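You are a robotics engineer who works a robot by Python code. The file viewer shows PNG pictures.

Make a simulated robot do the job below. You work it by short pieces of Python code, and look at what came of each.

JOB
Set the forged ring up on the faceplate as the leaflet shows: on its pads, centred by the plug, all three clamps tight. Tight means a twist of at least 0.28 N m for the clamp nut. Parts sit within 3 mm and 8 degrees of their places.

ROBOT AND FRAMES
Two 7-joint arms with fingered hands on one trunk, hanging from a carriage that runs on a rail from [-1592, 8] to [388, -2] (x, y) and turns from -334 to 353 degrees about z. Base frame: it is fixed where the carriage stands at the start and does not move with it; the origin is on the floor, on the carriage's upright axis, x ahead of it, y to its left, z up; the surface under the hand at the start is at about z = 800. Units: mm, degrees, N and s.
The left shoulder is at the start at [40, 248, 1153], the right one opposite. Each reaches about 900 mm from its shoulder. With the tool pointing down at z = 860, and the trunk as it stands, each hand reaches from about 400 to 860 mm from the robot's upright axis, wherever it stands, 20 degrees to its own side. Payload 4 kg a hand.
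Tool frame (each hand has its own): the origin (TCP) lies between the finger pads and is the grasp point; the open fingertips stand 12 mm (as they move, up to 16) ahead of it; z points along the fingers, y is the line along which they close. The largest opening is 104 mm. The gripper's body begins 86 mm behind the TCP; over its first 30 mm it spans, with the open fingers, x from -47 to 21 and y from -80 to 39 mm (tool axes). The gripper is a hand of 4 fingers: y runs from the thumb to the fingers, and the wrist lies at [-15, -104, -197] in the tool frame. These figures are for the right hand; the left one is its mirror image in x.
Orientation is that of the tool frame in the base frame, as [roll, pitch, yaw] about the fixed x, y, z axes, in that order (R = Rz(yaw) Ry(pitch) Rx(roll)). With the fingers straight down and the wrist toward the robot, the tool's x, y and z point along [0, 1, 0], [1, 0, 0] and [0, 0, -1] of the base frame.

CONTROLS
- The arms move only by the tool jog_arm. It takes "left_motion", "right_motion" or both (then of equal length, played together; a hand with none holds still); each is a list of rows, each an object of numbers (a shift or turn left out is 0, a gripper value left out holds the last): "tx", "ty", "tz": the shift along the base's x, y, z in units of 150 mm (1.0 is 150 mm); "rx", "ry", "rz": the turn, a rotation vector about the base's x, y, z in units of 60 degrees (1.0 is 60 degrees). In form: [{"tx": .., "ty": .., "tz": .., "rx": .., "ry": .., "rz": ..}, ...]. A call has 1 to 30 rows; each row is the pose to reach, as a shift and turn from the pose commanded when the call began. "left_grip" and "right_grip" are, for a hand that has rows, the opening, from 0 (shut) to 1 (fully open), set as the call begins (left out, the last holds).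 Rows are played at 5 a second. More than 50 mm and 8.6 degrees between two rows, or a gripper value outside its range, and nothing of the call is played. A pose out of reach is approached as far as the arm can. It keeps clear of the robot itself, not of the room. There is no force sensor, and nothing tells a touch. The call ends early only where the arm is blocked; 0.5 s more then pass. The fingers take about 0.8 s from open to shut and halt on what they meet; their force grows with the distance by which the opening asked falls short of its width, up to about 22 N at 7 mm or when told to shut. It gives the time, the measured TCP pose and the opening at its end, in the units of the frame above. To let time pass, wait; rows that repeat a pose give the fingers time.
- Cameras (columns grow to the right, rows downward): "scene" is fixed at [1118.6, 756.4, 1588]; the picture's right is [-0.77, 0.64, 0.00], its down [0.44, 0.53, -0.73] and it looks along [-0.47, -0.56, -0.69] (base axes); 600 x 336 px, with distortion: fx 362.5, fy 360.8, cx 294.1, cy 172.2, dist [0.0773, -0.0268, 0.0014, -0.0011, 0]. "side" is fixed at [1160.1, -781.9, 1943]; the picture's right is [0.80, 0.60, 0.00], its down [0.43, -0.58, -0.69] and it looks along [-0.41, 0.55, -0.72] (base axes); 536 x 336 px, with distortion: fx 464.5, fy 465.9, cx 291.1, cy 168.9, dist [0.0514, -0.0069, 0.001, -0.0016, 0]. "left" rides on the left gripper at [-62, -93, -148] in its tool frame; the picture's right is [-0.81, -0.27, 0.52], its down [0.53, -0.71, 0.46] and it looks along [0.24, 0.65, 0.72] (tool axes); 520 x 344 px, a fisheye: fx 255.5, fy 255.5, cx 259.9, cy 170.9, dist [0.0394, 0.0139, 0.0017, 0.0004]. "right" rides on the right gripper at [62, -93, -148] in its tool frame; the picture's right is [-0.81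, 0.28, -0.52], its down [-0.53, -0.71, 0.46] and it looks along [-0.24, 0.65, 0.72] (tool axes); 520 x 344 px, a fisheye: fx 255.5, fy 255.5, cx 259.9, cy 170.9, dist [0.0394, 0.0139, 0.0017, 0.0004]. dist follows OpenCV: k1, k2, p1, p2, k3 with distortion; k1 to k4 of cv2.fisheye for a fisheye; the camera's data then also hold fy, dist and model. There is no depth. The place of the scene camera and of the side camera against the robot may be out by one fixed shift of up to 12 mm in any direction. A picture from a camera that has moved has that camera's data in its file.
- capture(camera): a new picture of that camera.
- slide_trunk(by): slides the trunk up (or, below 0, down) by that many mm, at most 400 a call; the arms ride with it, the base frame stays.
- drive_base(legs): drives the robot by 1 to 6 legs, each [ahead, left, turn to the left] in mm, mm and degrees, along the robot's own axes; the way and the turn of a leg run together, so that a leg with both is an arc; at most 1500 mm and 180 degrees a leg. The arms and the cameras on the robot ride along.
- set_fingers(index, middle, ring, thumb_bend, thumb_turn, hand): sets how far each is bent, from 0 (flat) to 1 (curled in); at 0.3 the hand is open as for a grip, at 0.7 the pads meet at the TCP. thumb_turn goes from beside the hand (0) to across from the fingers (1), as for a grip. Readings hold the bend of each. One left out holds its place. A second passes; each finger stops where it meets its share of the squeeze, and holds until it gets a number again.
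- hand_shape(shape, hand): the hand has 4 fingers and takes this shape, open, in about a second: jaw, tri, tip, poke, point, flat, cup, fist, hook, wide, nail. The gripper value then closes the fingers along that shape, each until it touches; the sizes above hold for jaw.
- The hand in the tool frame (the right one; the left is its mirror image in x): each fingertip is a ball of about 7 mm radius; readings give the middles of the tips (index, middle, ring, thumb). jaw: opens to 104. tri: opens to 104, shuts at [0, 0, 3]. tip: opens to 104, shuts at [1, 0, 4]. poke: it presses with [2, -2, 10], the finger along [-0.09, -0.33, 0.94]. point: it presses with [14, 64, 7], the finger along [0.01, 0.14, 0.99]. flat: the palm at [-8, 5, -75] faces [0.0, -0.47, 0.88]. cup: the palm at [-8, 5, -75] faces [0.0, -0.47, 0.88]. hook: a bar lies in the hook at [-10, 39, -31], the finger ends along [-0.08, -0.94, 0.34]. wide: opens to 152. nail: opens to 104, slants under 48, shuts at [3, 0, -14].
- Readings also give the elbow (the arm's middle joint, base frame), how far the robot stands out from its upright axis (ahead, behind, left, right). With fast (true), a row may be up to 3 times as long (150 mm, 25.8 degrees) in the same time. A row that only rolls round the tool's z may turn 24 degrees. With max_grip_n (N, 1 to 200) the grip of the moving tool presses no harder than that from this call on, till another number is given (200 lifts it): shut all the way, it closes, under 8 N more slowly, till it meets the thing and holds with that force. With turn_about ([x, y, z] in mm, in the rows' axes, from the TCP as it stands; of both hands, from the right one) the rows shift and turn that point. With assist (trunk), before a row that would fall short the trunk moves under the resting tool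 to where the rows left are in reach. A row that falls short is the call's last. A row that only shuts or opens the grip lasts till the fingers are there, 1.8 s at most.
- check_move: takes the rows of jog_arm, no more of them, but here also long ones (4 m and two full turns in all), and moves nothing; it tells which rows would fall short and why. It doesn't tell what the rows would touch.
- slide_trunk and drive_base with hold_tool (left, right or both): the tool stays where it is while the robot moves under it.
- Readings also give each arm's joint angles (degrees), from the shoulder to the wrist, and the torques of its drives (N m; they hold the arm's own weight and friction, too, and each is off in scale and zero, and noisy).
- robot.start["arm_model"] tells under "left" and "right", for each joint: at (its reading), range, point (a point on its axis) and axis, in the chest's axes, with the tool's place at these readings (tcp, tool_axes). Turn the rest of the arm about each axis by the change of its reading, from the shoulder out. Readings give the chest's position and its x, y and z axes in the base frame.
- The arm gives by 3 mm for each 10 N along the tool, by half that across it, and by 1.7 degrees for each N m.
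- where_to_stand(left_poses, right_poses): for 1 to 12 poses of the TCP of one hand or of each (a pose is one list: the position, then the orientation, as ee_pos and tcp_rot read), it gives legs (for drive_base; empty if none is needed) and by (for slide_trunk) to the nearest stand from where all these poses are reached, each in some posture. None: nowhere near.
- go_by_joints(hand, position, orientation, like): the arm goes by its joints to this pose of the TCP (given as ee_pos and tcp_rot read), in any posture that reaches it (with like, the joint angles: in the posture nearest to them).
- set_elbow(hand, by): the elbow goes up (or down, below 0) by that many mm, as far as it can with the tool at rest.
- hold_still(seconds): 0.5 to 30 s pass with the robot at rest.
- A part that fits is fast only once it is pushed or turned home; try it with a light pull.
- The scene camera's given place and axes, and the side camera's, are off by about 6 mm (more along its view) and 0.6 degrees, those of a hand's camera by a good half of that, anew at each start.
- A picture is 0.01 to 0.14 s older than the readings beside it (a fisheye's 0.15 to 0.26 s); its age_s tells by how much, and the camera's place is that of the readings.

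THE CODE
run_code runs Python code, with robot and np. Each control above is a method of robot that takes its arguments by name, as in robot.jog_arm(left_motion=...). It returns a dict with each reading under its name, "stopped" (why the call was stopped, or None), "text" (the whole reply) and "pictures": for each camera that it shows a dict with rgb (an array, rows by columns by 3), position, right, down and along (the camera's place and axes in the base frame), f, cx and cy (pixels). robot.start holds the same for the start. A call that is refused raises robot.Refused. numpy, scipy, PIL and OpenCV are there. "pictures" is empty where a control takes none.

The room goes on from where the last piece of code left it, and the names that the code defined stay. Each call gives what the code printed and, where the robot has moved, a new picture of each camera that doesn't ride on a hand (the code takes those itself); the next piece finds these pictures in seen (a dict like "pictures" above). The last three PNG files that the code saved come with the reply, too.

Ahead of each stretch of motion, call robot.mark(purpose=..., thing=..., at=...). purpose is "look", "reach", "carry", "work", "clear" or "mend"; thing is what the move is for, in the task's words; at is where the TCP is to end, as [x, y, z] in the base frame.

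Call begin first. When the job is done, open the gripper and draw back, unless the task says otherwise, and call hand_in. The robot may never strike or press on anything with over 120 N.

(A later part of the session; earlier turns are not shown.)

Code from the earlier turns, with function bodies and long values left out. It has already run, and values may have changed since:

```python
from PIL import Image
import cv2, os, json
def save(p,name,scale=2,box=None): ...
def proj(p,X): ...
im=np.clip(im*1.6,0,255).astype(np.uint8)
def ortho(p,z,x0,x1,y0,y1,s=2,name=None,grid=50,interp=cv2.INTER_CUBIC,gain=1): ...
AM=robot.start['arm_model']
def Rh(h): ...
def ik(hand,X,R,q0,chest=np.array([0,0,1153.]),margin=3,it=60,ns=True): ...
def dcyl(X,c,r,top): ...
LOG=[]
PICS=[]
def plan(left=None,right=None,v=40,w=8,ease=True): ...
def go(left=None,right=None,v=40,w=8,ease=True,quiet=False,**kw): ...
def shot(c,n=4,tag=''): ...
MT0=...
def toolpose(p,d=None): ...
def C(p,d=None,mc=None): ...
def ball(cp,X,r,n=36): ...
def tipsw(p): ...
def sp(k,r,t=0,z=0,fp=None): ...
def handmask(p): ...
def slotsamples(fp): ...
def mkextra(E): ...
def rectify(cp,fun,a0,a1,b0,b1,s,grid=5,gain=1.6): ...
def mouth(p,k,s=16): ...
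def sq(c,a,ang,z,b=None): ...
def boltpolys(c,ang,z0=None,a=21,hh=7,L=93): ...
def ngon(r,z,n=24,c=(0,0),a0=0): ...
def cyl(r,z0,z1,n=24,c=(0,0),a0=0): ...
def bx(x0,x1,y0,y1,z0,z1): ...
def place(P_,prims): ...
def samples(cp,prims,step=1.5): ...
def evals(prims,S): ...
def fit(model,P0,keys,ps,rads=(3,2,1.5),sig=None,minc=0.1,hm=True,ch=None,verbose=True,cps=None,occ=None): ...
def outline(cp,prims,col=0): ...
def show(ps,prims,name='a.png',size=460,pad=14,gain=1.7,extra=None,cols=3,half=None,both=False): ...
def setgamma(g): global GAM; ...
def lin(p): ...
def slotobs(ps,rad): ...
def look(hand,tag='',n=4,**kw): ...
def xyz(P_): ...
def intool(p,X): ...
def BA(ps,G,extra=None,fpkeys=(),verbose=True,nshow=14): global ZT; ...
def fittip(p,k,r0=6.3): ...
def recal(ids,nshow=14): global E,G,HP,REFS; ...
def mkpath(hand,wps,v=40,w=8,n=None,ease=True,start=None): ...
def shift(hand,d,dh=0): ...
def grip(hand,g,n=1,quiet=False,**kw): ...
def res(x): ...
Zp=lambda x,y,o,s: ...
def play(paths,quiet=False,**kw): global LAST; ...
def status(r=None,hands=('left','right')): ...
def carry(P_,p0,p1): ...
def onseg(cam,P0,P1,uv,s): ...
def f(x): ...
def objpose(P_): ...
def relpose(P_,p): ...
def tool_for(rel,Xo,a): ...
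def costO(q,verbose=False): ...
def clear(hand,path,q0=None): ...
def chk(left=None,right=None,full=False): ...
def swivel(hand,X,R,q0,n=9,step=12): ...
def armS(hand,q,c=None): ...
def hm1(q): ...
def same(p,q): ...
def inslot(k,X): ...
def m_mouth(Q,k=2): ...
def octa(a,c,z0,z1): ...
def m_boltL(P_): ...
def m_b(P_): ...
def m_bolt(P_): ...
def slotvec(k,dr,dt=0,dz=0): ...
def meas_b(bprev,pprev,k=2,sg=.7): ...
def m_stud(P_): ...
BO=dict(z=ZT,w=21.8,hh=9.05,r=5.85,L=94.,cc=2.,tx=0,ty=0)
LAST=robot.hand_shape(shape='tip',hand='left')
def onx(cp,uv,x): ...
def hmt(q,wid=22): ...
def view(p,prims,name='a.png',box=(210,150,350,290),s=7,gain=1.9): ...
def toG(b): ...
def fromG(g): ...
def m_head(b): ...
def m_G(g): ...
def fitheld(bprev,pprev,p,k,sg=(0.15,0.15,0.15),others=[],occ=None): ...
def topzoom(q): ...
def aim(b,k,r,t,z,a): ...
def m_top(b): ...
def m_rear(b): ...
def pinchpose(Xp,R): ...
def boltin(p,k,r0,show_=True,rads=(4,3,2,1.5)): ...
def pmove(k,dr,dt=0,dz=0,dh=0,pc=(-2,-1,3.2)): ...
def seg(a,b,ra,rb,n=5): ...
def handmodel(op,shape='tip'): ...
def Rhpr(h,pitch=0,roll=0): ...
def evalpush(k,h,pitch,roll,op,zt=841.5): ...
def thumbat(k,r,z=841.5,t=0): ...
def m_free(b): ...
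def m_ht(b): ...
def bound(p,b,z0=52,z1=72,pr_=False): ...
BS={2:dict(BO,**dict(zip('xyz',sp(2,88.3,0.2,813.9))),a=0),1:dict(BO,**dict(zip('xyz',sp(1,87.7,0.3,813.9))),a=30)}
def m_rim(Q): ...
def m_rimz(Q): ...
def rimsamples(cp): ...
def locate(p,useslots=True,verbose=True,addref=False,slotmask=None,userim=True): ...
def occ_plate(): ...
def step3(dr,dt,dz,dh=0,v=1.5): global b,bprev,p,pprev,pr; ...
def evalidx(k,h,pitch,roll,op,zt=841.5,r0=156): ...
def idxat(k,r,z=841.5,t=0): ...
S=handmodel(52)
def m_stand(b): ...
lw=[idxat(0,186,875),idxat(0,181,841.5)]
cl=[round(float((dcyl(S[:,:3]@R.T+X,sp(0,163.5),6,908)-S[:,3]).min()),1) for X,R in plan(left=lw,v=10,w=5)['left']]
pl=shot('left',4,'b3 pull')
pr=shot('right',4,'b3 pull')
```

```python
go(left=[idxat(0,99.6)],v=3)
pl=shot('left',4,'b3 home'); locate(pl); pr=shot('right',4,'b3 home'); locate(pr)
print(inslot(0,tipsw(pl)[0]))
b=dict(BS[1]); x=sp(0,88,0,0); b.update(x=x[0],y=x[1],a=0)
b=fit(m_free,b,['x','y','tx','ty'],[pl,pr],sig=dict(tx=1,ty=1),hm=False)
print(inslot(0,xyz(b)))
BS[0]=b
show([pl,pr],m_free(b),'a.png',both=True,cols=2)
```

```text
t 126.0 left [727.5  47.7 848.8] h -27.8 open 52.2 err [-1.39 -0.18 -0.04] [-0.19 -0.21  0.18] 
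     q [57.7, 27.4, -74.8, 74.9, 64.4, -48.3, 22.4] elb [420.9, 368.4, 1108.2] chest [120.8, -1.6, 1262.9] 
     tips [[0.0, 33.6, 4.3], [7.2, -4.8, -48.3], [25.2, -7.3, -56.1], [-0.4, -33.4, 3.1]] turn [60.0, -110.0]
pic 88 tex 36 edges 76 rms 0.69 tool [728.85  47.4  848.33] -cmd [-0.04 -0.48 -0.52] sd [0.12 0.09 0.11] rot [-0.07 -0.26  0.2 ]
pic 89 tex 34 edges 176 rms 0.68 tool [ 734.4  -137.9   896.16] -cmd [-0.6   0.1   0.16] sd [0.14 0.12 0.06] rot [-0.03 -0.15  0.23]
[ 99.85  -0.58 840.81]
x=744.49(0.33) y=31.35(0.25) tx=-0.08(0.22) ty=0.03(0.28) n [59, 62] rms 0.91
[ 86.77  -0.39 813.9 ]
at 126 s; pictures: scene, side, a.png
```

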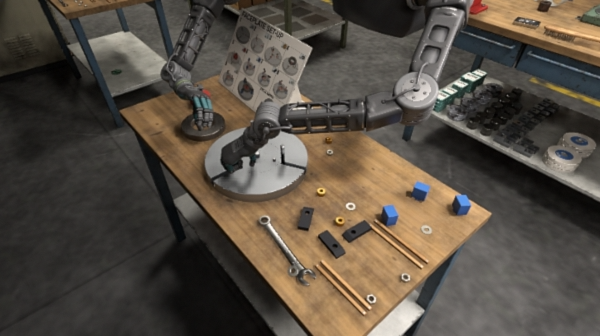

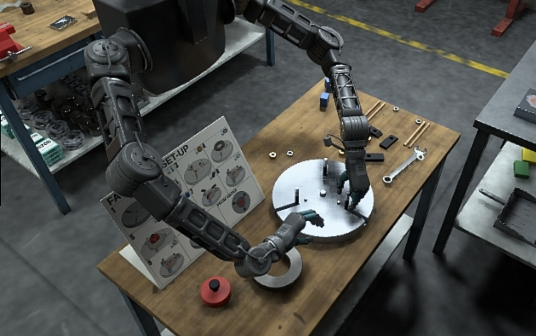

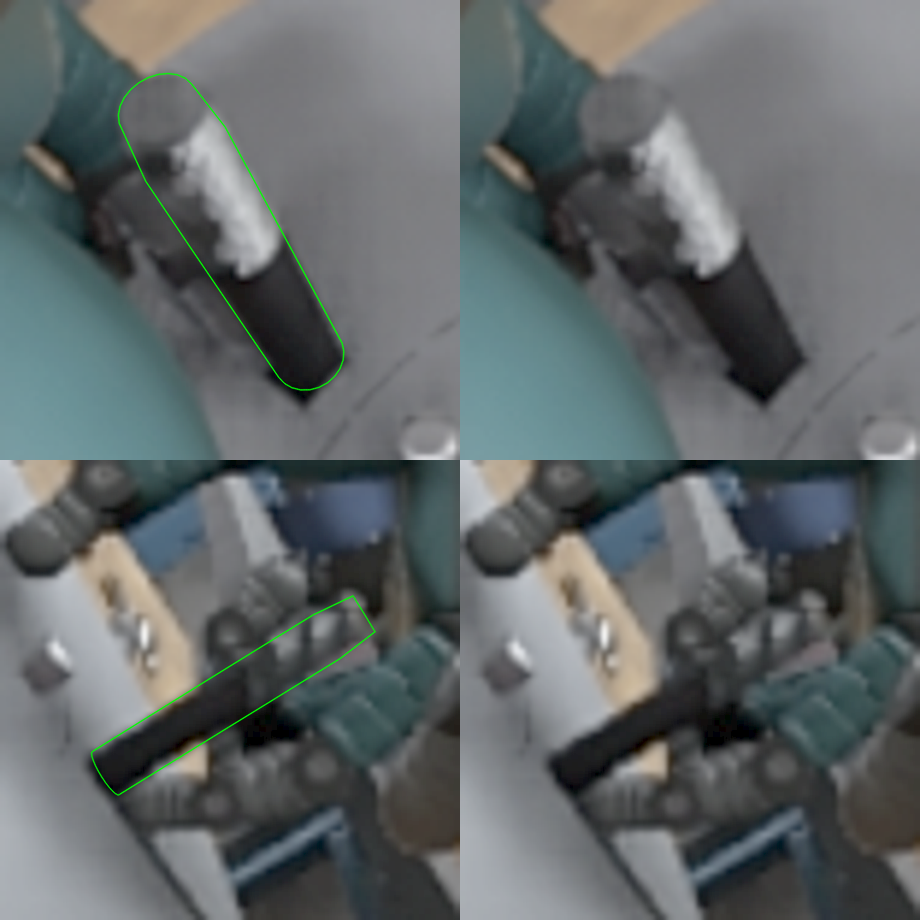

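```python
print(AM['left']['range'])
for l in LOG:
    r=l['r']
    if 'left_fingertips' in r and abs(r['left_fingertips'][1][2])<10 and r['left_fingertips'][2][2]<-20:
        print(r['time_s'],r['left_opening'],r['left_fingertips']); 
chest=np.array(LAST['chest position']); q0=np.array(LAST['left_joint angles'])
def scan(hand,X,hs,pitch=0,roll=0,q0=None,chest=None,Rf=None):
    chest=np.array(LAST['chest position']) if chest is None else chest
    q0=np.array(LAST[hand+'_joint angles']) if q0 is None else q0
    out={}; hs=list(hs); i0=int(np.argmin([abs(h-(-25 if hand=='left' else 25)) for h in hs]))
    for seq in (hs[i0:],hs[:i0+1][::-1]):
        q=q0.copy()
        for h in seq:
            q2,ok=ik(hand,np.array(X,float),Rf(h) if Rf else Rhpr(h,pitch,roll),q,chest,it=100)
            out[h]=(ok,q2); 
            if ok: q=q2
    return out
for nm,X in [('pin0',sp(0,60,0,847)),('pin1',sp(1,60,0,847)),('pin2',sp(2,60,0,847)),('pad1',(589,254,811)),('pad2',(625,366,811)),('pad3',(405,96,811))]:
    o=scan('left',X,range(-180,181,15))
    print(nm,[h for h in sorted(o) if o[h][0]])
```

```text
[[-66.0, 170.0], [-23.0, 147.0], [-147.0, 147.0], [2.0, 144.0], [-164.0, 164.0], [-115.0, 115.0], [-172.0, 172.0]]
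8.8 51.7 [[-8.2, 33.3, 5.4], [8.7, 32.9, 4.0], [25.2, -7.0, -54.7], [-0.1, -34.1, 3.3]]
10.9 40.0 [[-8.5, 27.9, 4.1], [8.8, 28.2, 4.0], [25.3, -6.9, -56.8], [0.4, -28.0, 2.9]]
13.2 40.0 [[-8.5, 27.9, 4.1], [8.8, 28.2, 4.0], [25.3, -6.9, -56.8], [0.4, -28.0, 2.9]]
14.6 34.8 [[-8.0, 23.1, 4.0], [8.5, 23.7, 3.9], [25.3, -6.9, -56.8], [0.1, -24.1, 3.5]]
15.8 24.7 [[-8.1, 18.9, 3.9], [9.2, 18.6, 3.0], [25.3, -6.9, -56.8], [-0.6, -17.1, 2.1]]
17.6 1.7 [[-8.6, 4.1, 3.0], [11.6, -0.4, -1.2], [24.6, -6.3, -62.3], [-0.1, 2.0, -1.5]]
19.5 0.0 [[-8.5, 3.0, 4.3], [8.2, 1.8, 1.0], [24.9, -4.3, -66.6], [-1.1, 3.0, -0.8]]
21.8 0.0 [[-8.5, 3.0, 4.3], [8.2, 1.8, 1.0], [24.9, -4.3, -66.6], [-1.1, 3.0, -0.8]]
27.3 0.0 [[-8.5, 3.0, 4.3], [8.2, 1.8, 1.0], [24.9, -4.3, -66.6], [-1.1, 3.0, -0.8]]
29.6 0.0 [[-8.5, 3.0, 4.3], [8.2, 1.8, 1.0], [24.9, -4.3, -66.6], [-1.1, 3.0, -0.8]]
30.9 0.0 [[-8.5, 3.0, 4.3], [8.2, 1.8, 1.0], [24.9, -4.3, -66.6], [-1.1, 3.0, -0.8]]
32.0 0.0 [[-8.5, 3.0, 4.3], [8.2, 1.8, 1.0], [24.9, -4.3, -66.6], [-1.1, 3.0, -0.8]]
33.3 0.0 [[-8.5, 3.0, 4.3], [8.2, 1.8, 1.0], [24.9, -4.3, -66.6], [-1.1, 3.0, -0.8]]
35.0 0.0 [[-8.5, 3.0, 4.3], [9.3, 3.5, 1.5], [24.9, -4.3, -66.6], [-1.1, 3.8, -0.9]]
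37.3 0.0 [[-8.5, 3.0, 4.3], [9.3, 3.5, 1.5], [24.9, -4.3, -66.6], [-1.1, 3.8, -0.9]]
37.9 0.0 [[-8.5, 3.0, 4.3], [9.3, 3.5, 1.5], [24.9, -4.3, -66.6], [-1.1, 3.8, -0.9]]
40.4 15.3 [[-6.6, -5.4, -0.4], [9.5, -7.0, -2.4], [24.9, -4.3, -66.6], [4.9, -33.1, 3.1]]
41.9 11.1 [[-4.7, -10.0, -1.7], [10.2, -7.8, -4.0], [24.9, -4.3, -66.6], [4.9, -33.1, 3.1]]
45.6 39.0 [[-8.2, 28.3, 4.9], [7.2, 28.4, 4.8], [24.4, -7.5, -55.2], [0.3, -29.7, 3.8]]
pin0 [-120, -105, -90, -75, -60, -45, -30, -15, 0, 15, 30, 45, 60, 75, 90]
pin1 [-180, -165, -150, -135, -120, -105, -90, -75, -60, -45, -30, -15, 0, 15, 30, 45, 60, 75, 90, 105]
pin2 [-180, -165, -150, -135, -120, -105, -90, -75, -60, -45, -30, -15, 0, 15, 30, 45, 60, 75, 90, 105]
pad1 [-180, -165, -150, -135, -120, -105, -90, -75, -60, -45, -30, -15, 0, 15, 30, 45, 60, 75, 90, 105]
pad2 [-180, -165, -150, -135, -120, -105, -90, -75, -60, -45, -30, -15, 0, 15, 30, 45, 60, 75, 90, 105, 120, 135]
pad3 [-180, -165, -150, -135, -120, -105, -90, -75, -60, -45, -30, -15, 0, 15, 30, 45, 60, 75, 90]
at 126 s; pictures: none, as the robot has not moved
```

```python
wp=[(*idxat(0,105,846),12),(*idxat(0,112,925),30),((665,175,938),-30),((589.4,254.2,875),-30)]
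print(chk(left=[w[:2] for w in wp]))
robot.mark(purpose='reach',thing='first brass pad',at=[589.4,254.2,810])
go(left=wp,v=40)
pA=look('left','over pad1',addref=True)
LAST=robot.hand_shape(shape='tri',hand='left'); status(hands=['left'])
save(pA,'l.png')
ortho(C(pA),815,540,760,190,460,4,'o.png',gain=1.3)
```

```text
every row is in reach
t 129.0 left [589.3 254.3 875.5] h -30.0 open 51.7 err [-0.1  0.1  0.5] [-0.22  0.01  0.  ] 
     q [47.1, 72.2, -74.3, 118.1, 50.0, -39.4, 27.1] elb [259.7, 546.0, 1182.3] chest [120.6, -1.6, 1262.7] 
     tips [[0.0, 33.6, 4.3], [7.2, -4.8, -48.3], [25.2, -7.3, -56.1], [-0.4, -33.4, 3.1]] turn [190.0, -140.0]
pic 90 tex 78 edges 114 rms 0.70 tool [590.04 253.28 876.11] -cmd [ 0.64 -0.92  1.11] sd [0.05 0.07 0.08] rot [-0.12  0.1   0.06]
t 129.9 left [589.7 254.1 875.5] h -30.0 open 97.0 err [ 0.3 -0.1  0.5] [-0.17  0.1   0.  ] 
     q [47.1, 72.1, -74.3, 118.1, 50.1, -39.4, 27.1] elb [259.7, 546.0, 1182.3] chest [120.7, -1.7, 1262.7] 
     tips [[-8.8, 58.4, 3.3], [8.1, 54.5, 5.3], [25.2, -7.3, -56.1], [-0.2, -58.7, 1.5]] turn None
at 130 s; pictures: scene, side, l.png, o.png
```

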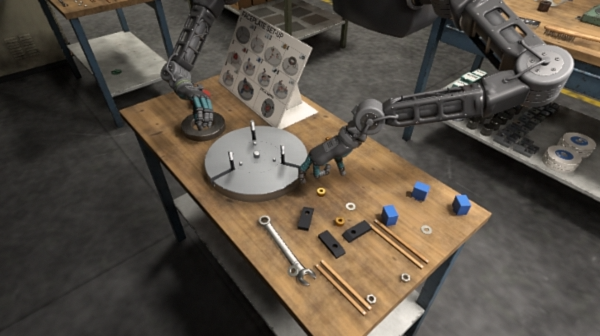

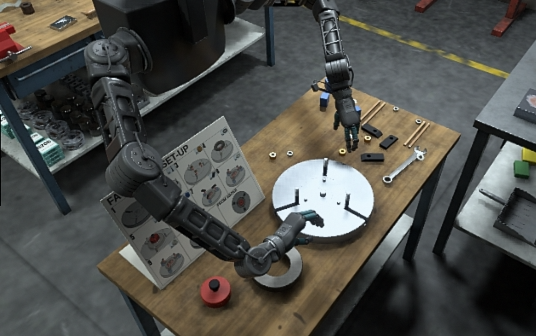

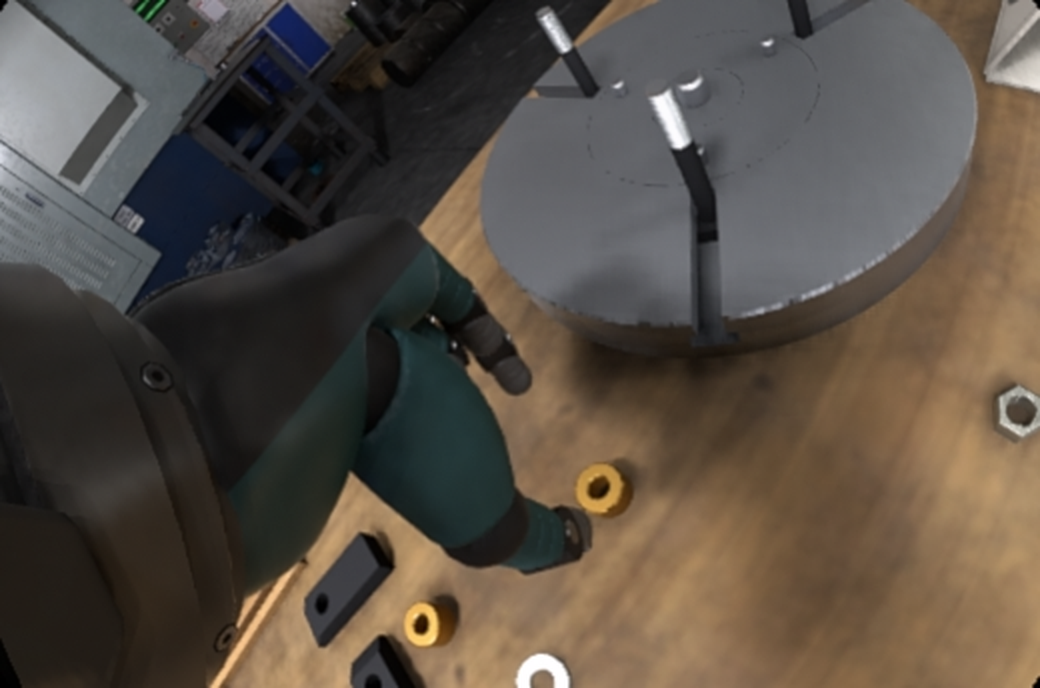

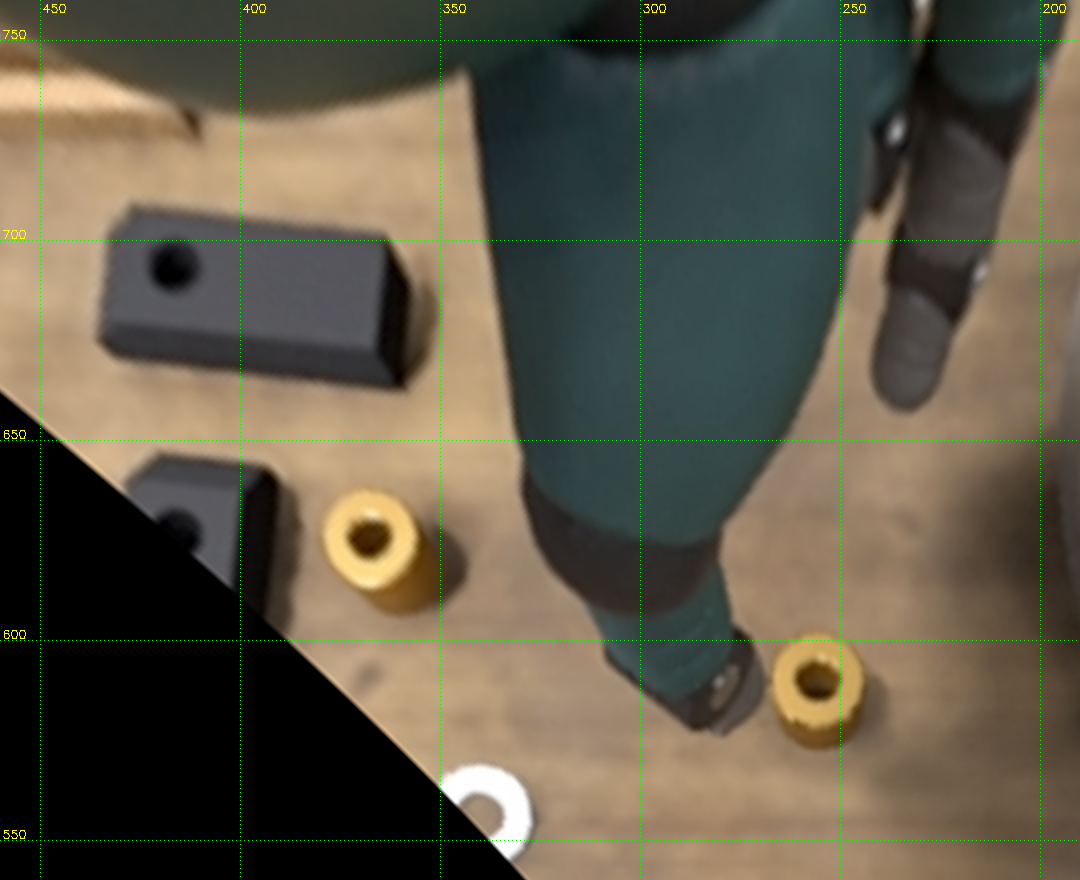

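```python
pB=look('left','over pad1 open')
def m_pad(b): return place(b,[(cyl(b['R'],0,b['H'],32),'hull'),(ngon(b['rb'],b['H'],24),'loop')])
PD=dict(z=800,R=11.6,H=15,rb=5.6)
def visible(X,ps=None,maxd=450):
    out=[]
    for p in (ps or PICS):
        if p['cam'] not in MT0 or 'd' not in p: continue
        cp=C(p); v=np.array(X)-cp['position']; d=np.linalg.norm(v)
        if d>maxd or v@cp['along']<0.3*d: continue
        uv=proj(cp,np.array([X],float))[0]
        if 8<uv[0]<512 and 8<uv[1]<336 and not handmask(p)[int(uv[1]),int(uv[0])]: out.append((p['id'],p['cam'][0],int(d)))
    return out
print(visible((589.4,254.2,815))); print(visible((625,366,815))); print(visible((404.6,96.3,815)))
p1=fit(m_pad,dict(PD,x=589.8,y=255),['x','y','R','H','rb'],[pB],hm=False,minc=0.05)
p2=fit(m_pad,dict(PD,x=625.5,y=367),['x','y','R','H','rb'],[pB],hm=False,minc=0.05)
show([pB],m_pad(p1),'a.png',both=True); show([pB],m_pad(p2),'b.png',both=True)
save(pB,'l.png')
```

```text
pic 91 tex 88 edges 111 rms 0.59 tool [589.47 253.93 875.39] -cmd [ 0.07 -0.27  0.39] sd [0.04 0.04 0.05] rot [-0.11  0.18  0.07]
[(8, 'l', 392), (50, 'l', 259), (52, 'l', 252), (53, 'l', 252), (57, 'l', 253), (67, 'l', 367), (68, 'l', 366), (90, 'l', 236), (91, 'l', 235)]
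[(90, 'l', 280), (91, 'l', 279)]
[(8, 'l', 386), (10, 'l', 323), (13, 'l', 269), (14, 'l', 269), (15, 'l', 266), (17, 'l', 267), (20, 'l', 307), (23, 'l', 307), (25, 'l', 247), (50, 'l', 285), (52, 'l', 283), (53, 'l', 281), (54, 'l', 278), (55, 'l', 277), (56, 'l', 279), (57, 'l', 271)]
x=589.52(0.32) y=255.49(0.11) R=11.05(0.17) H=15.99(0.78) rb=5.46(0.12) n [61] rms 0.67
x=625.73(0.29) y=367.55(0.25) R=11.37(0.19) H=14.75(0.53) rb=5.34(0.15) n [61] rms 0.62
at 130 s; pictures: a.png, b.png, l.png
```

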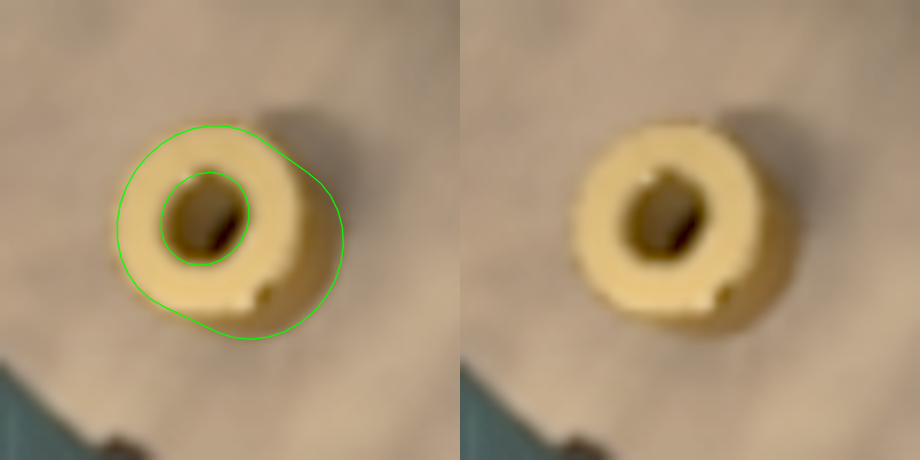

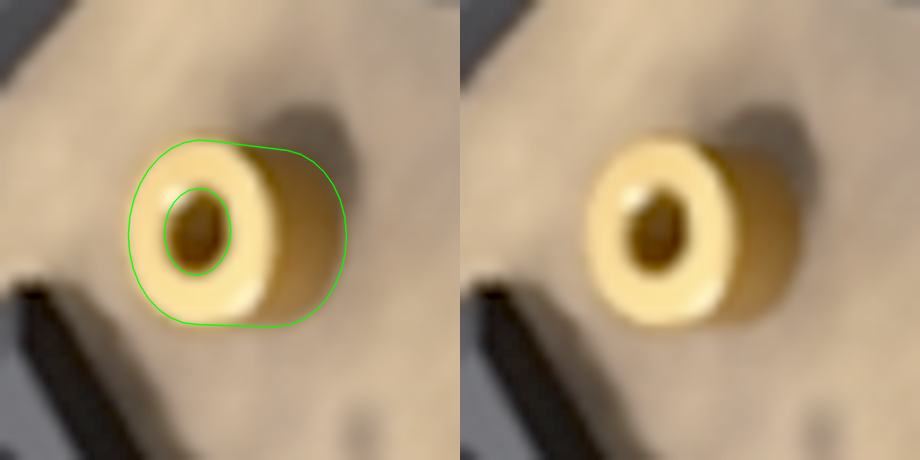

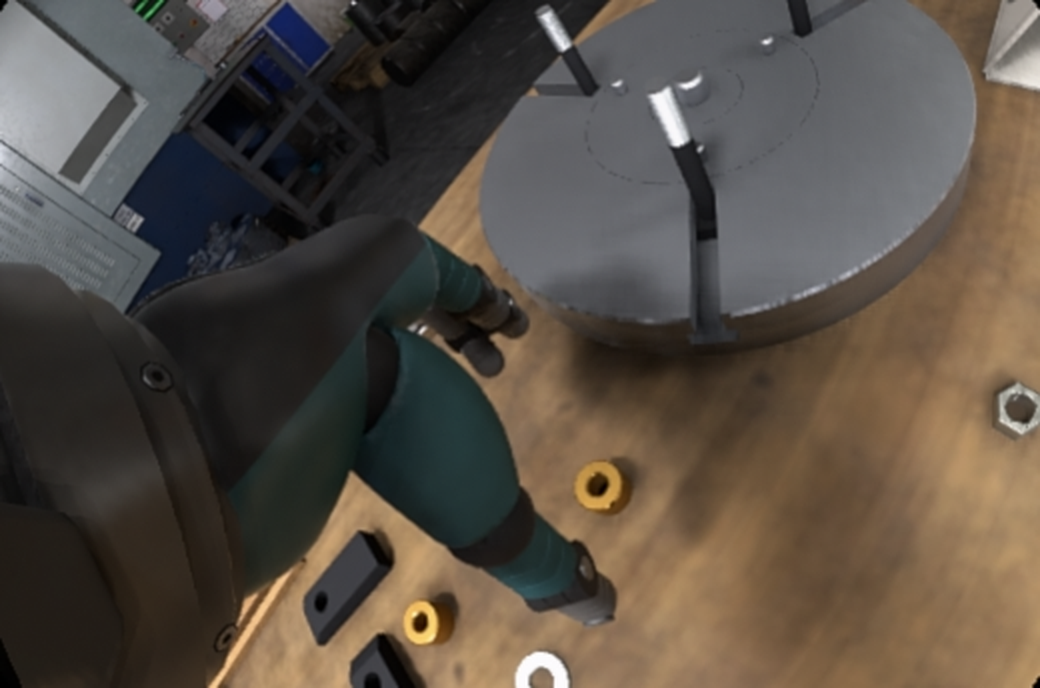

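```python
ps=[PICS[i] for i in (50,52,57,90,91)]
p1=fit(m_pad,p1,['x','y','R','H','rb'],ps,hm=False,minc=0.05,rads=(2,1.5,1.2))
show(ps,m_pad(p1),'a.png',size=330)
ps=[PICS[i] for i in (13,17,25,50,57)]
p3=fit(m_pad,dict(p1,x=404.6,y=96.3),['x','y','R','H','rb'],ps,hm=False,minc=0.05,rads=(3,2,1.5,1.2))
show(ps,m_pad(p3),'b.png',size=330)
for k in range(3): print(k,visible(sp(k,60,0,842),maxd=260))
print(visible(sp(0,0,0,845),maxd=260))
```

```text
x=589.58(0.14) y=255.50(0.05) R=11.18(0.08) H=15.65(0.37) rb=5.50(0.06) n [57, 60, 38, 60, 59] rms 0.65
x=404.99(0.06) y=95.95(0.10) R=11.75(0.06) H=14.24(0.16) rb=5.12(0.07) n [65, 66, 58, 57, 59] rms 0.88
0 [(84, 'l', 177), (86, 'l', 186), (88, 'l', 187)]
1 [(64, 'l', 231), (65, 'l', 198)]
2 [(65, 'l', 256), (86, 'l', 195), (88, 'l', 194)]
[(65, 'l', 238), (84, 'l', 184), (86, 'l', 173), (88, 'l', 173)]
at 130 s; pictures: a.png, b.png
```

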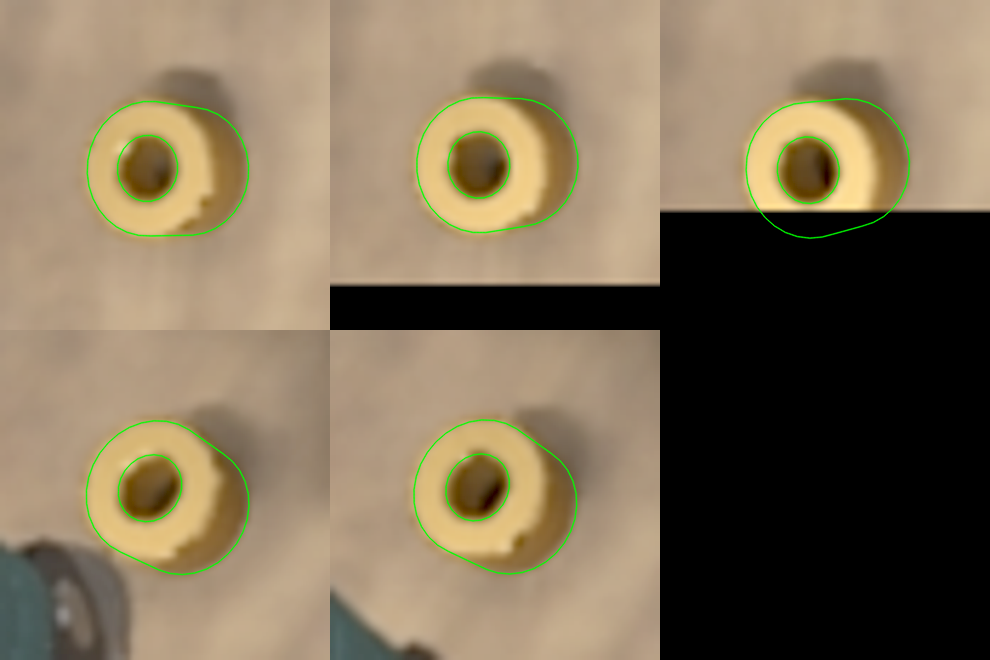

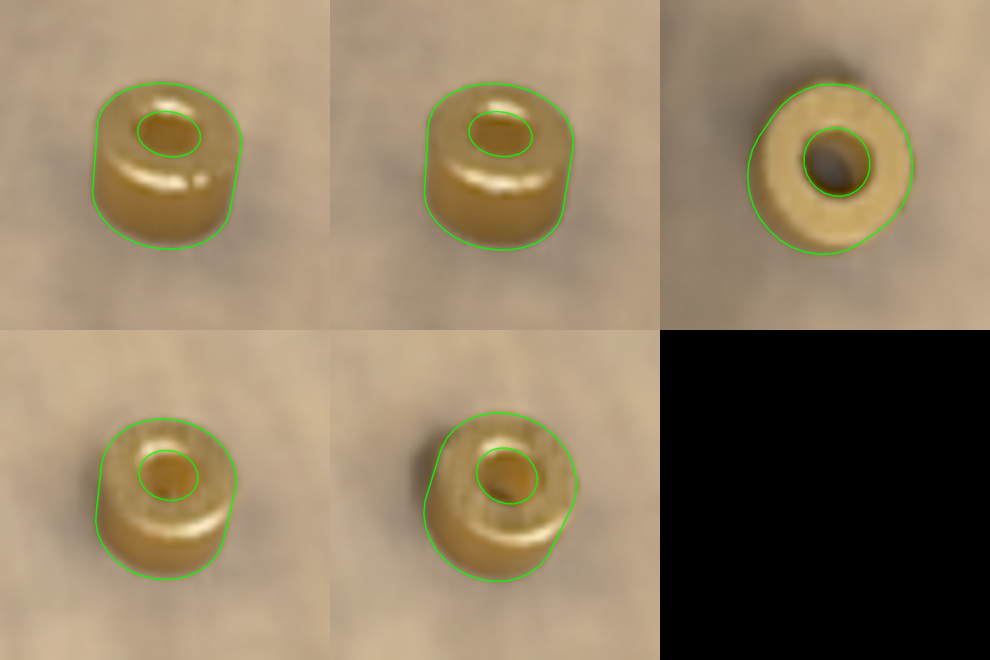

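```python
def m_pin(b): return place(b,[(np.r_[cyl(b['R'],0,b['H']-b['c'],24),ngon(b['R']-b['c'],b['H'],24)],'hull')])
PIN={}
for k,ids in ((0,(84,86,88,89,91)),(1,(64,65,89)),(2,(65,86,88,89,91))):
    x=sp(k,60,0,835.9); ps=[PICS[i] for i in ids]
    PIN[k]=fit(m_pin,dict(x=x[0],y=x[1],z=835.9,R=4.3,H=8,c=0.8),['x','y','R','H'],ps,hm=False,minc=0.05,rads=(2,1.5,1.2))
    print(inslot(k,xyz(PIN[k])))
    show(ps,m_pin(PIN[k]),'p%d.png'%k,size=250,cols=6,both=True,pad=8)
x=sp(0,0,0,835.9); ps=[PICS[i] for i in (65,84,86,88,89,91)]
PIN['c']=fit(m_pin,dict(x=x[0],y=x[1],z=835.9,R=10,H=13,c=1.5),['x','y','R','H','c'],ps,hm=False,minc=0.05,rads=(2,1.5,1.2))
```

```text
x=717.60(0.11) y=31.87(0.11) R=3.94(0.09) H=7.04(0.23) n [16, 18, 18, 25, 28] rms 0.94
[ 59.88   0.01 835.9 ]
x=628.13(0.17) y=83.61(0.16) R=4.65(0.12) H=6.28(0.27) n [30, 19, 24] rms 0.76
[ 59.35   0.19 835.9 ]
x=627.93(0.08) y=-18.68(0.11) R=4.91(0.08) H=6.59(0.21) n [27, 25, 24, 27, 24] rms 0.84
[ 58.92  -0.09 835.9 ]
x=657.89(0.05) y=31.88(0.08) R=10.20(0.08) H=11.19(0.23) c=-0.03(0.11) n [22, 46, 50, 50, 29, 9] rms 0.84
at 130 s; pictures: p0.png, p1.png, p2.png
```

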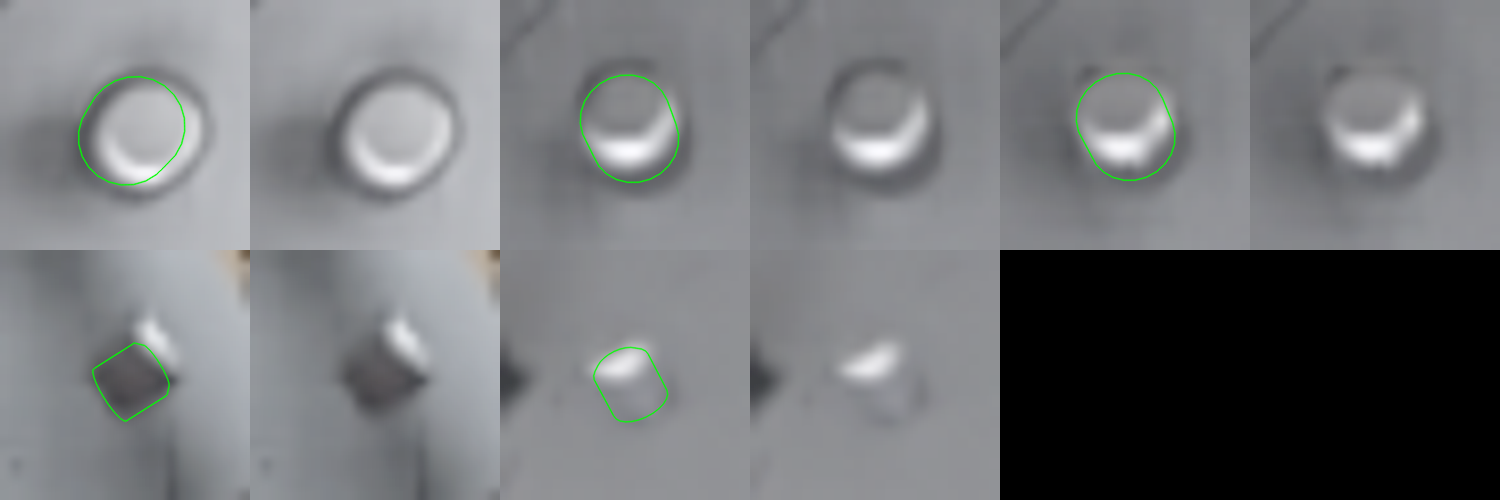

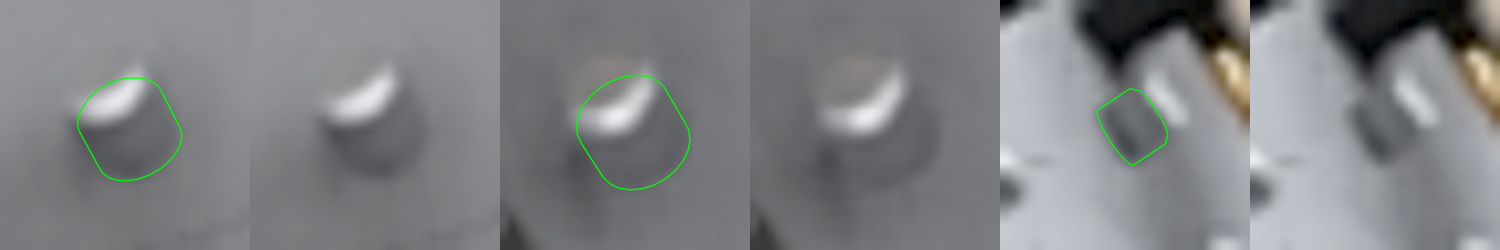

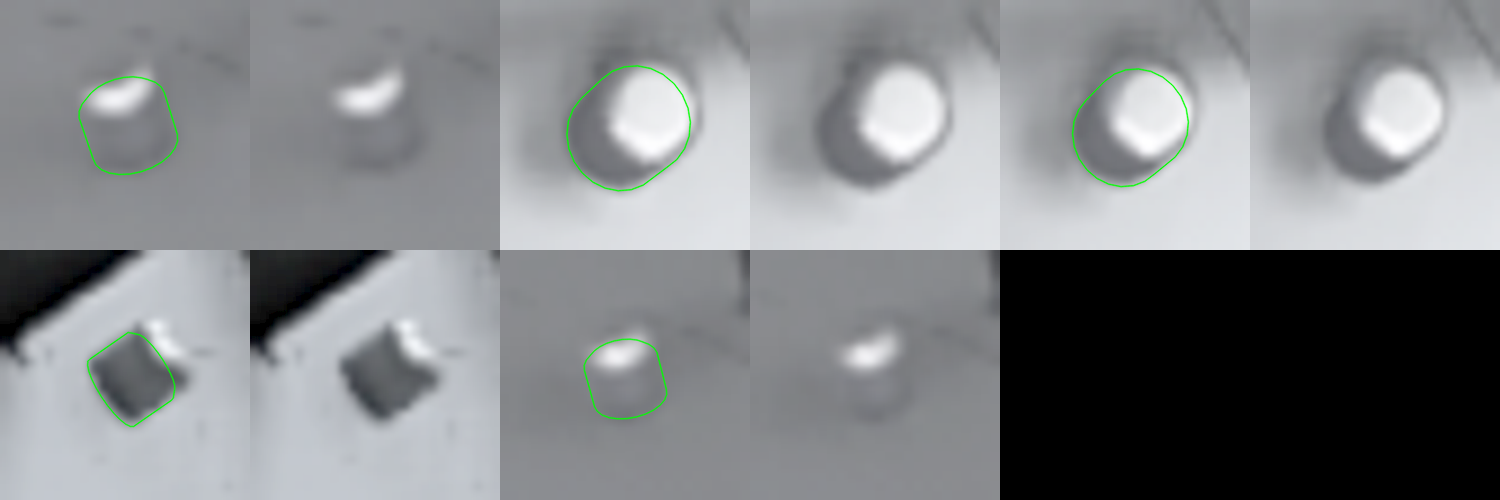

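```python
PD=dict(z=800,R=11.7,H=15,rb=5.25)
p1=fit(m_pad,dict(PD,x=589.6,y=255.5),['x','y'],[pA,pB],hm=False,minc=0.05,rads=(1.5,1.2))
def padgrasp(p,h,z=813.5): return (np.array([p['x'],p['y'],z])-Rh(h)@np.array([0.1,0.8,0]),Rh(h))
G=padgrasp(p1,-30); print(G[0])
go(left=[(G[0]+[0,0,15],-30,30),(*G,10)],left_grip=0.42,max_grip_n=6)
pC=look('left','pad1 around')
q=fit(m_pad,p1,['x','y'],[pC],hm=False,minc=0.05,rads=(2,1.5,1.2)); print(intool(pC,xyz(q)+[0,0,10]))
view(pC,m_pad(q),'a.png')
```

```text
x=589.76(0.09) y=255.49(0.09) n [58, 58] rms 0.93
[589.01 255.8  813.5 ]
t 131.8 left [587.9 257.4 813.5] h -30.0 open 44.1 err [-1.11  1.6   0.  ] [-0.17  0.1   0.  ] 
     q [43.4, 67.8, -78.0, 110.9, 43.0, -33.0, 29.6] elb [267.1, 538.5, 1158.7] chest [120.7, -1.1, 1264.2] 
     tips [[-9.0, 28.8, 3.7], [8.9, 29.2, 3.5], [25.2, -7.3, -56.1], [0.3, -29.2, 3.1]] turn [10.0, -150.0]
pic 92 tex 59 edges 86 rms 0.62 tool [588.74 256.35 813.03] -cmd [-0.27  0.55 -0.47] sd [0.06 0.06 0.09] rot [-0.14  0.14  0.03]
x=589.82(0.12) y=255.72(0.10) n [68] rms 1.08
[0.   1.25 3.02]
at 132 s; pictures: scene, side, a.png
```

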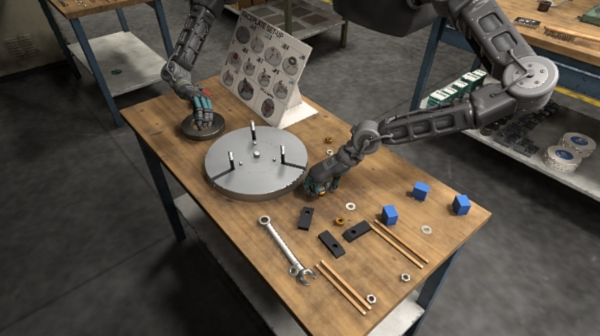

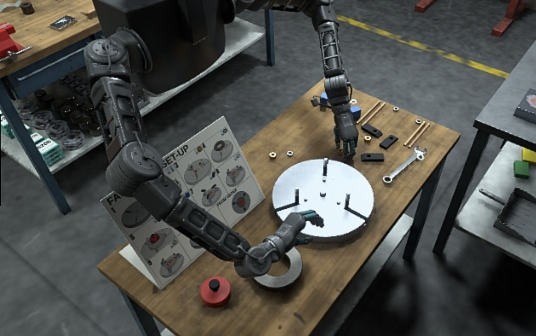

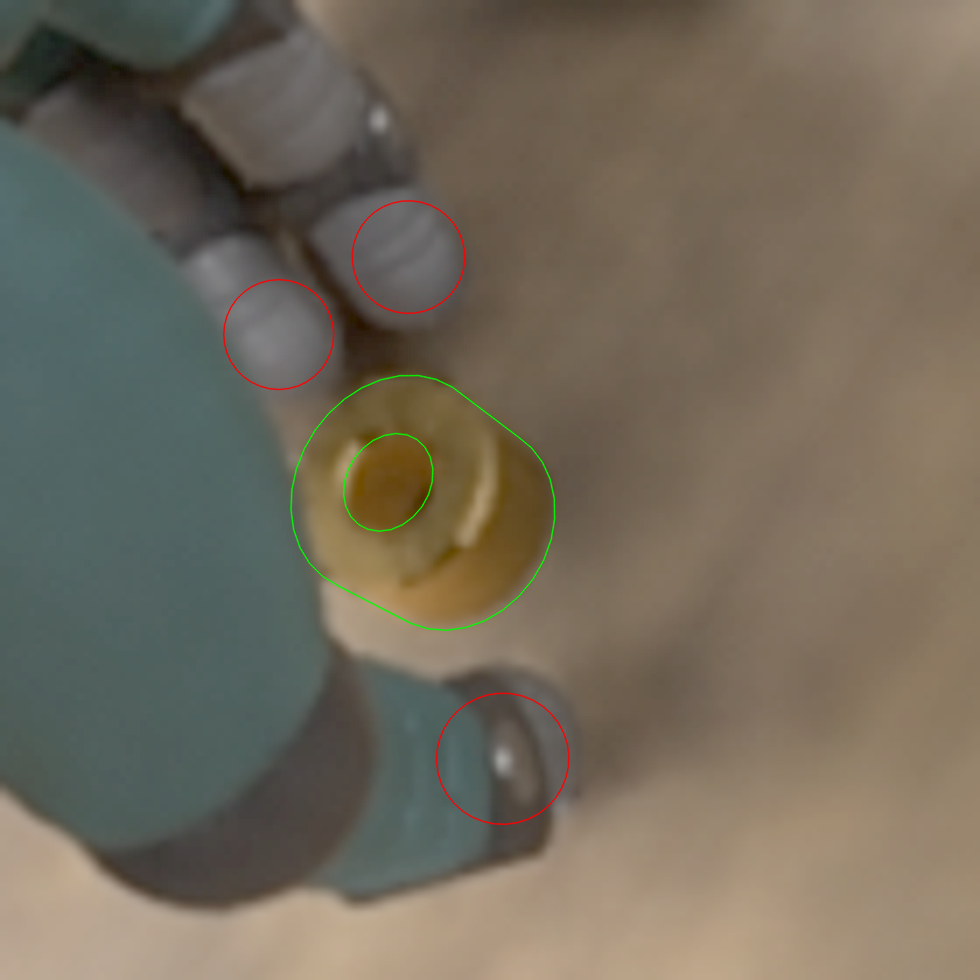

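```python
grip('left',0,max_grip_n=6)
robot.mark(purpose='carry',thing='first brass pad onto its pin',at=[float(v) for v in sp(2,59.4,0,849)])
T=sp(2,59.4,0,0)-Rh(-30)@np.array([0.1,0.8,0])
go(left=[(G[0]+[0,0,25],-30,18),((596,200,915),-30),((608,120,935),-30),(T+[2,25,935],-30),(T+[0,0,915],-30),(T+[0,0,863],-30,22)],v=42)
pl=look('left','pad1 over pin'); pr=look('right','pad1 over pin')
q0=carry(q,pC,pl); print(xyz(q0))
q1=fit(m_pad,q0,['x','y','z','tx','ty'],[pl,pr],hm=False,minc=0.05,rads=(2.5,1.5,1.2),sig=dict(tx=2,ty=2,z=1))
print(inslot(2,xyz(q1)),intool(pl,xyz(q1)))
x=sp(2,59.4,0,835.9); pin=dict(x=x[0],y=x[1],z=835.9,R=4.85,H=9,c=1.6)
show([pl,pr],m_pad(q1)+m_pin(pin),'a.png',both=True,cols=2)
```

```text
t 133.5 left [587.9 257.5 813.8] h -30.0 open 16.6 err [-1.11  1.7   0.3 ] [-0.17  0.1   0.  ] 
     q [43.4, 67.8, -78.0, 110.9, 43.0, -33.0, 29.6] elb [267.1, 538.5, 1158.7] chest [120.7, -1.0, 1264.2] 
     tips [[-8.0, 12.2, 3.6], [8.7, 14.6, 4.0], [25.3, -6.8, -57.4], [0.0, -19.4, 3.5]] turn [10.0, -150.0]
t 136.9 left [625.6 -19.7 862.2] h -30.0 open 17.3 err [-1.42 -0.88 -0.8 ] [-0.17  0.1   0.  ] 
     q [53.4, 27.5, -80.2, 101.1, 30.3, -61.6, 48.6] elb [404.4, 371.1, 1086.1] chest [120.9, -0.8, 1261.2] 
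     tips [[-8.0, 12.2, 3.6], [8.7, 14.6, 4.0], [25.0, -3.7, -65.6], [-0.1, -17.7, 3.6]] turn [190.0, -140.0]
pic 93 tex 115 edges 80 rms 0.69 tool [626.63 -19.31 862.5 ] -cmd [-0.4  -0.49 -0.5 ] sd [0.05 0.06 0.09] rot [-0.18  0.26  0.09]
pic 94 tex 31 edges 173 rms 0.69 tool [ 734.22 -138.15  896.18] -cmd [-0.78 -0.15  0.18] sd [0.14 0.12 0.06] rot [-0.04 -0.16  0.2 ]
[627.68 -19.95 849.48]
x=627.02(0.23) y=-17.98(0.18) z=849.46(0.14) tx=-0.36(0.80) ty=1.48(1.11) n [39, 52] rms 1.06
[ 58.78  -1.22 849.46] [ 1.41 -0.29 13.04]
at 137 s; pictures: scene, side, a.png
```

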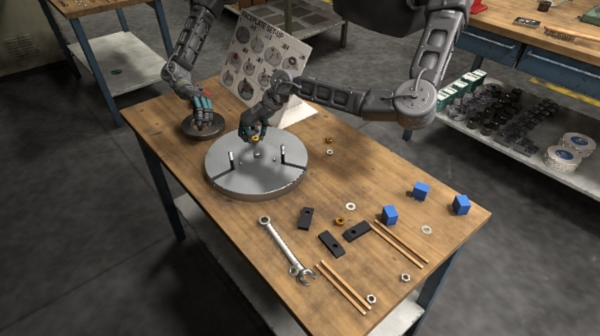

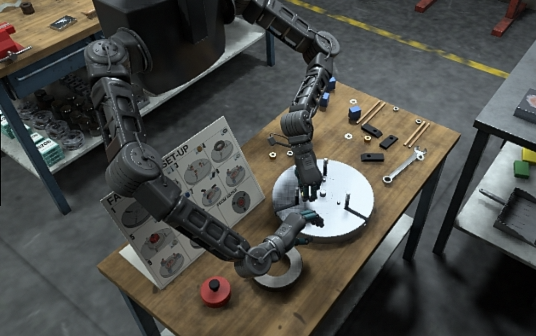

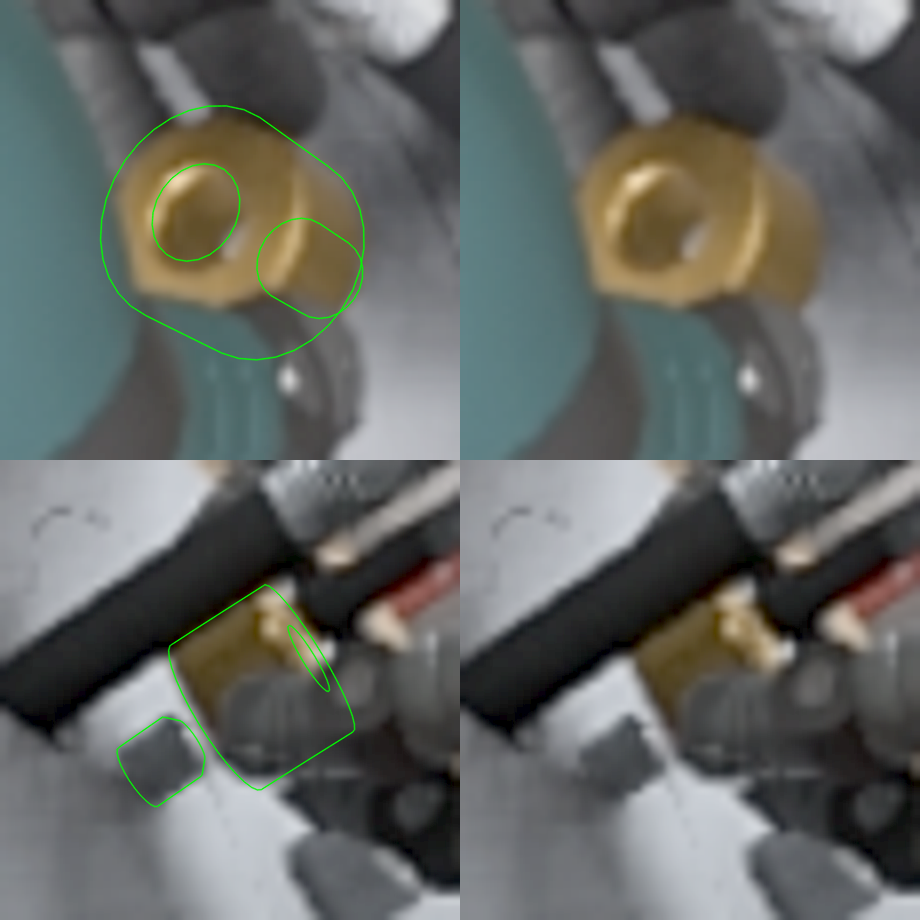

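```python
def m_pad2(b): return place(b,[(np.r_[ngon(b['R']-.6,0,32),cyl(b['R'],.6,b['H']-.6,32),ngon(b['R']-.6,b['H'],32)],'hull'),(ngon(b['rb'],b['H']-.3,24),'loop')])
def hm_thumb(p,r=8.3):
    # mask of the thumb (which stands between the camera and a held thing)
    m=np.zeros((344,520),np.uint8)
    if p['cam']!='left': 
        cp=C(p)
        for t in HOLD:
            cv2.fillPoly(m,[np.int32(np.round(ball(cp,t,8)))],1)
        return m
    cp=C(p); X,R=toolpose(p); t=p['tips'][3]
    pts=[(t,7.5),(t+[0,-6,-14],9.0)]
    for (a,ra),(b,rb) in zip(pts[:-1],pts[1:]):
        for s in np.linspace(0,1,6): cv2.fillPoly(m,[np.int32(np.round(ball(cp,X+R@(a+(b-a)*s),ra+(rb-ra)*s)))],1)
    cv2.fillPoly(m,[np.int32([(200,150),(246,185),(257,222),(259,250),(200,280)])],1)
    return m
HOLD=tipsw(pl)[[0,1,3]]
mm=hm_thumb(pl); im=pl['rgb'].copy(); im[mm>0]=im[mm>0]*0.7+np.array([0,0,70]); Image.fromarray(cv2.resize(im[170:280,220:330],None,fx=8,fy=8,interpolation=cv2.INTER_CUBIC)).save('b.png')
q1=fit(m_pad2,dict(q0,R=11.7),['x','y','z','tx','ty'],[pl,pr],hm=hm_thumb,minc=0.05,rads=(3,2,1.5,1.2),sig=dict(tx=1,ty=1,z=1))
print(inslot(2,xyz(q1)),intool(pl,xyz(q1)))
show([pl,pr],m_pad2(q1)+m_pin(pin),'a.png',both=True,cols=2)
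```

```text
Traceback (most recent call last):
  File "code104", line 17, in <module>
    mm=hm_thumb(pl); im=pl['rgb'].copy(); im[mm>0]=im[mm>0]*0.7+np.array([0,0,70]); Image.fromarray(cv2.resize(im[170:280,220:330],None,fx=8,fy=8,interpolation=cv2.INTER_CUBIC)).save('b.png')
  File "code104", line 13, in hm_thumb
    for s in np.linspace(0,1,6): cv2.fillPoly(m,[np.int32(np.round(ball(cp,X+R@(a+(b-a)*s),ra+(rb-ra)*s)))],1)
                                 ~~~~~~~~~~~~^^^^^^^^^^^^^^^^^^^^^^^^^^^^^^^^^^^^^^^^^^^^^^^^^^^^^^^^^^^^^^^^^
cv2.error: OpenCV(4.12.0) /io/opencv/modules/imgproc/src/drawing.cpp:2426: error: (-215:Assertion failed) p.checkVector(2, CV_32S) > 0 in function 'fillPoly'
at 137 s; pictures: none, as the robot has not moved
```

```python
def ballpx(cp,X,r): return np.int32(np.round(proj(cp,ball(cp,X,r))))
def hm_thumb(p):
    m=np.zeros((344,520),np.uint8); cp=C(p)
    if p['cam']!='left': 
        for t in HOLD:
            for dz in (0,5,10,15): cv2.fillPoly(m,[ballpx(cp,t+[0,0,dz],7.7)],1)
        return m
    X,R=toolpose(p); t=p['tips'][3]
    for s in np.linspace(0,1,6): cv2.fillPoly(m,[ballpx(cp,X+R@(t+np.array([0,-6,-14])*s),7.5+1.5*s)],1)
    cv2.fillPoly(m,[np.int32([(200,150),(246,185),(257,222),(259,250),(200,280)])],1)
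    return m
mm=hm_thumb(pl); im=pl['rgb'].copy(); im[mm>0]=im[mm>0]*0.7+np.array([0,0,70]); Image.fromarray(cv2.resize(im[170:280,220:330],None,fx=8,fy=8,interpolation=cv2.INTER_CUBIC)).save('b.png')
q1=fit(m_pad2,dict(q0,R=11.7),['x','y','z','tx','ty'],[pl,pr],hm=hm_thumb,minc=0.05,rads=(3,2,1.5,1.2),sig=dict(tx=1,ty=1,z=1))
print(inslot(2,xyz(q1)),intool(pl,xyz(q1)))
show([pl,pr],m_pad2(q1)+m_pin(pin),'a.png',both=True,cols=2)
```

```text
x=626.45(0.25) y=-17.39(0.25) z=849.20(0.22) tx=-0.96(1.05) ty=0.68(1.01) n [49, 16] rms 0.98
[ 58.56  -2.01 849.2 ] [ 1.64 -1.07 13.29]
at 137 s; pictures: b.png, a.png
```

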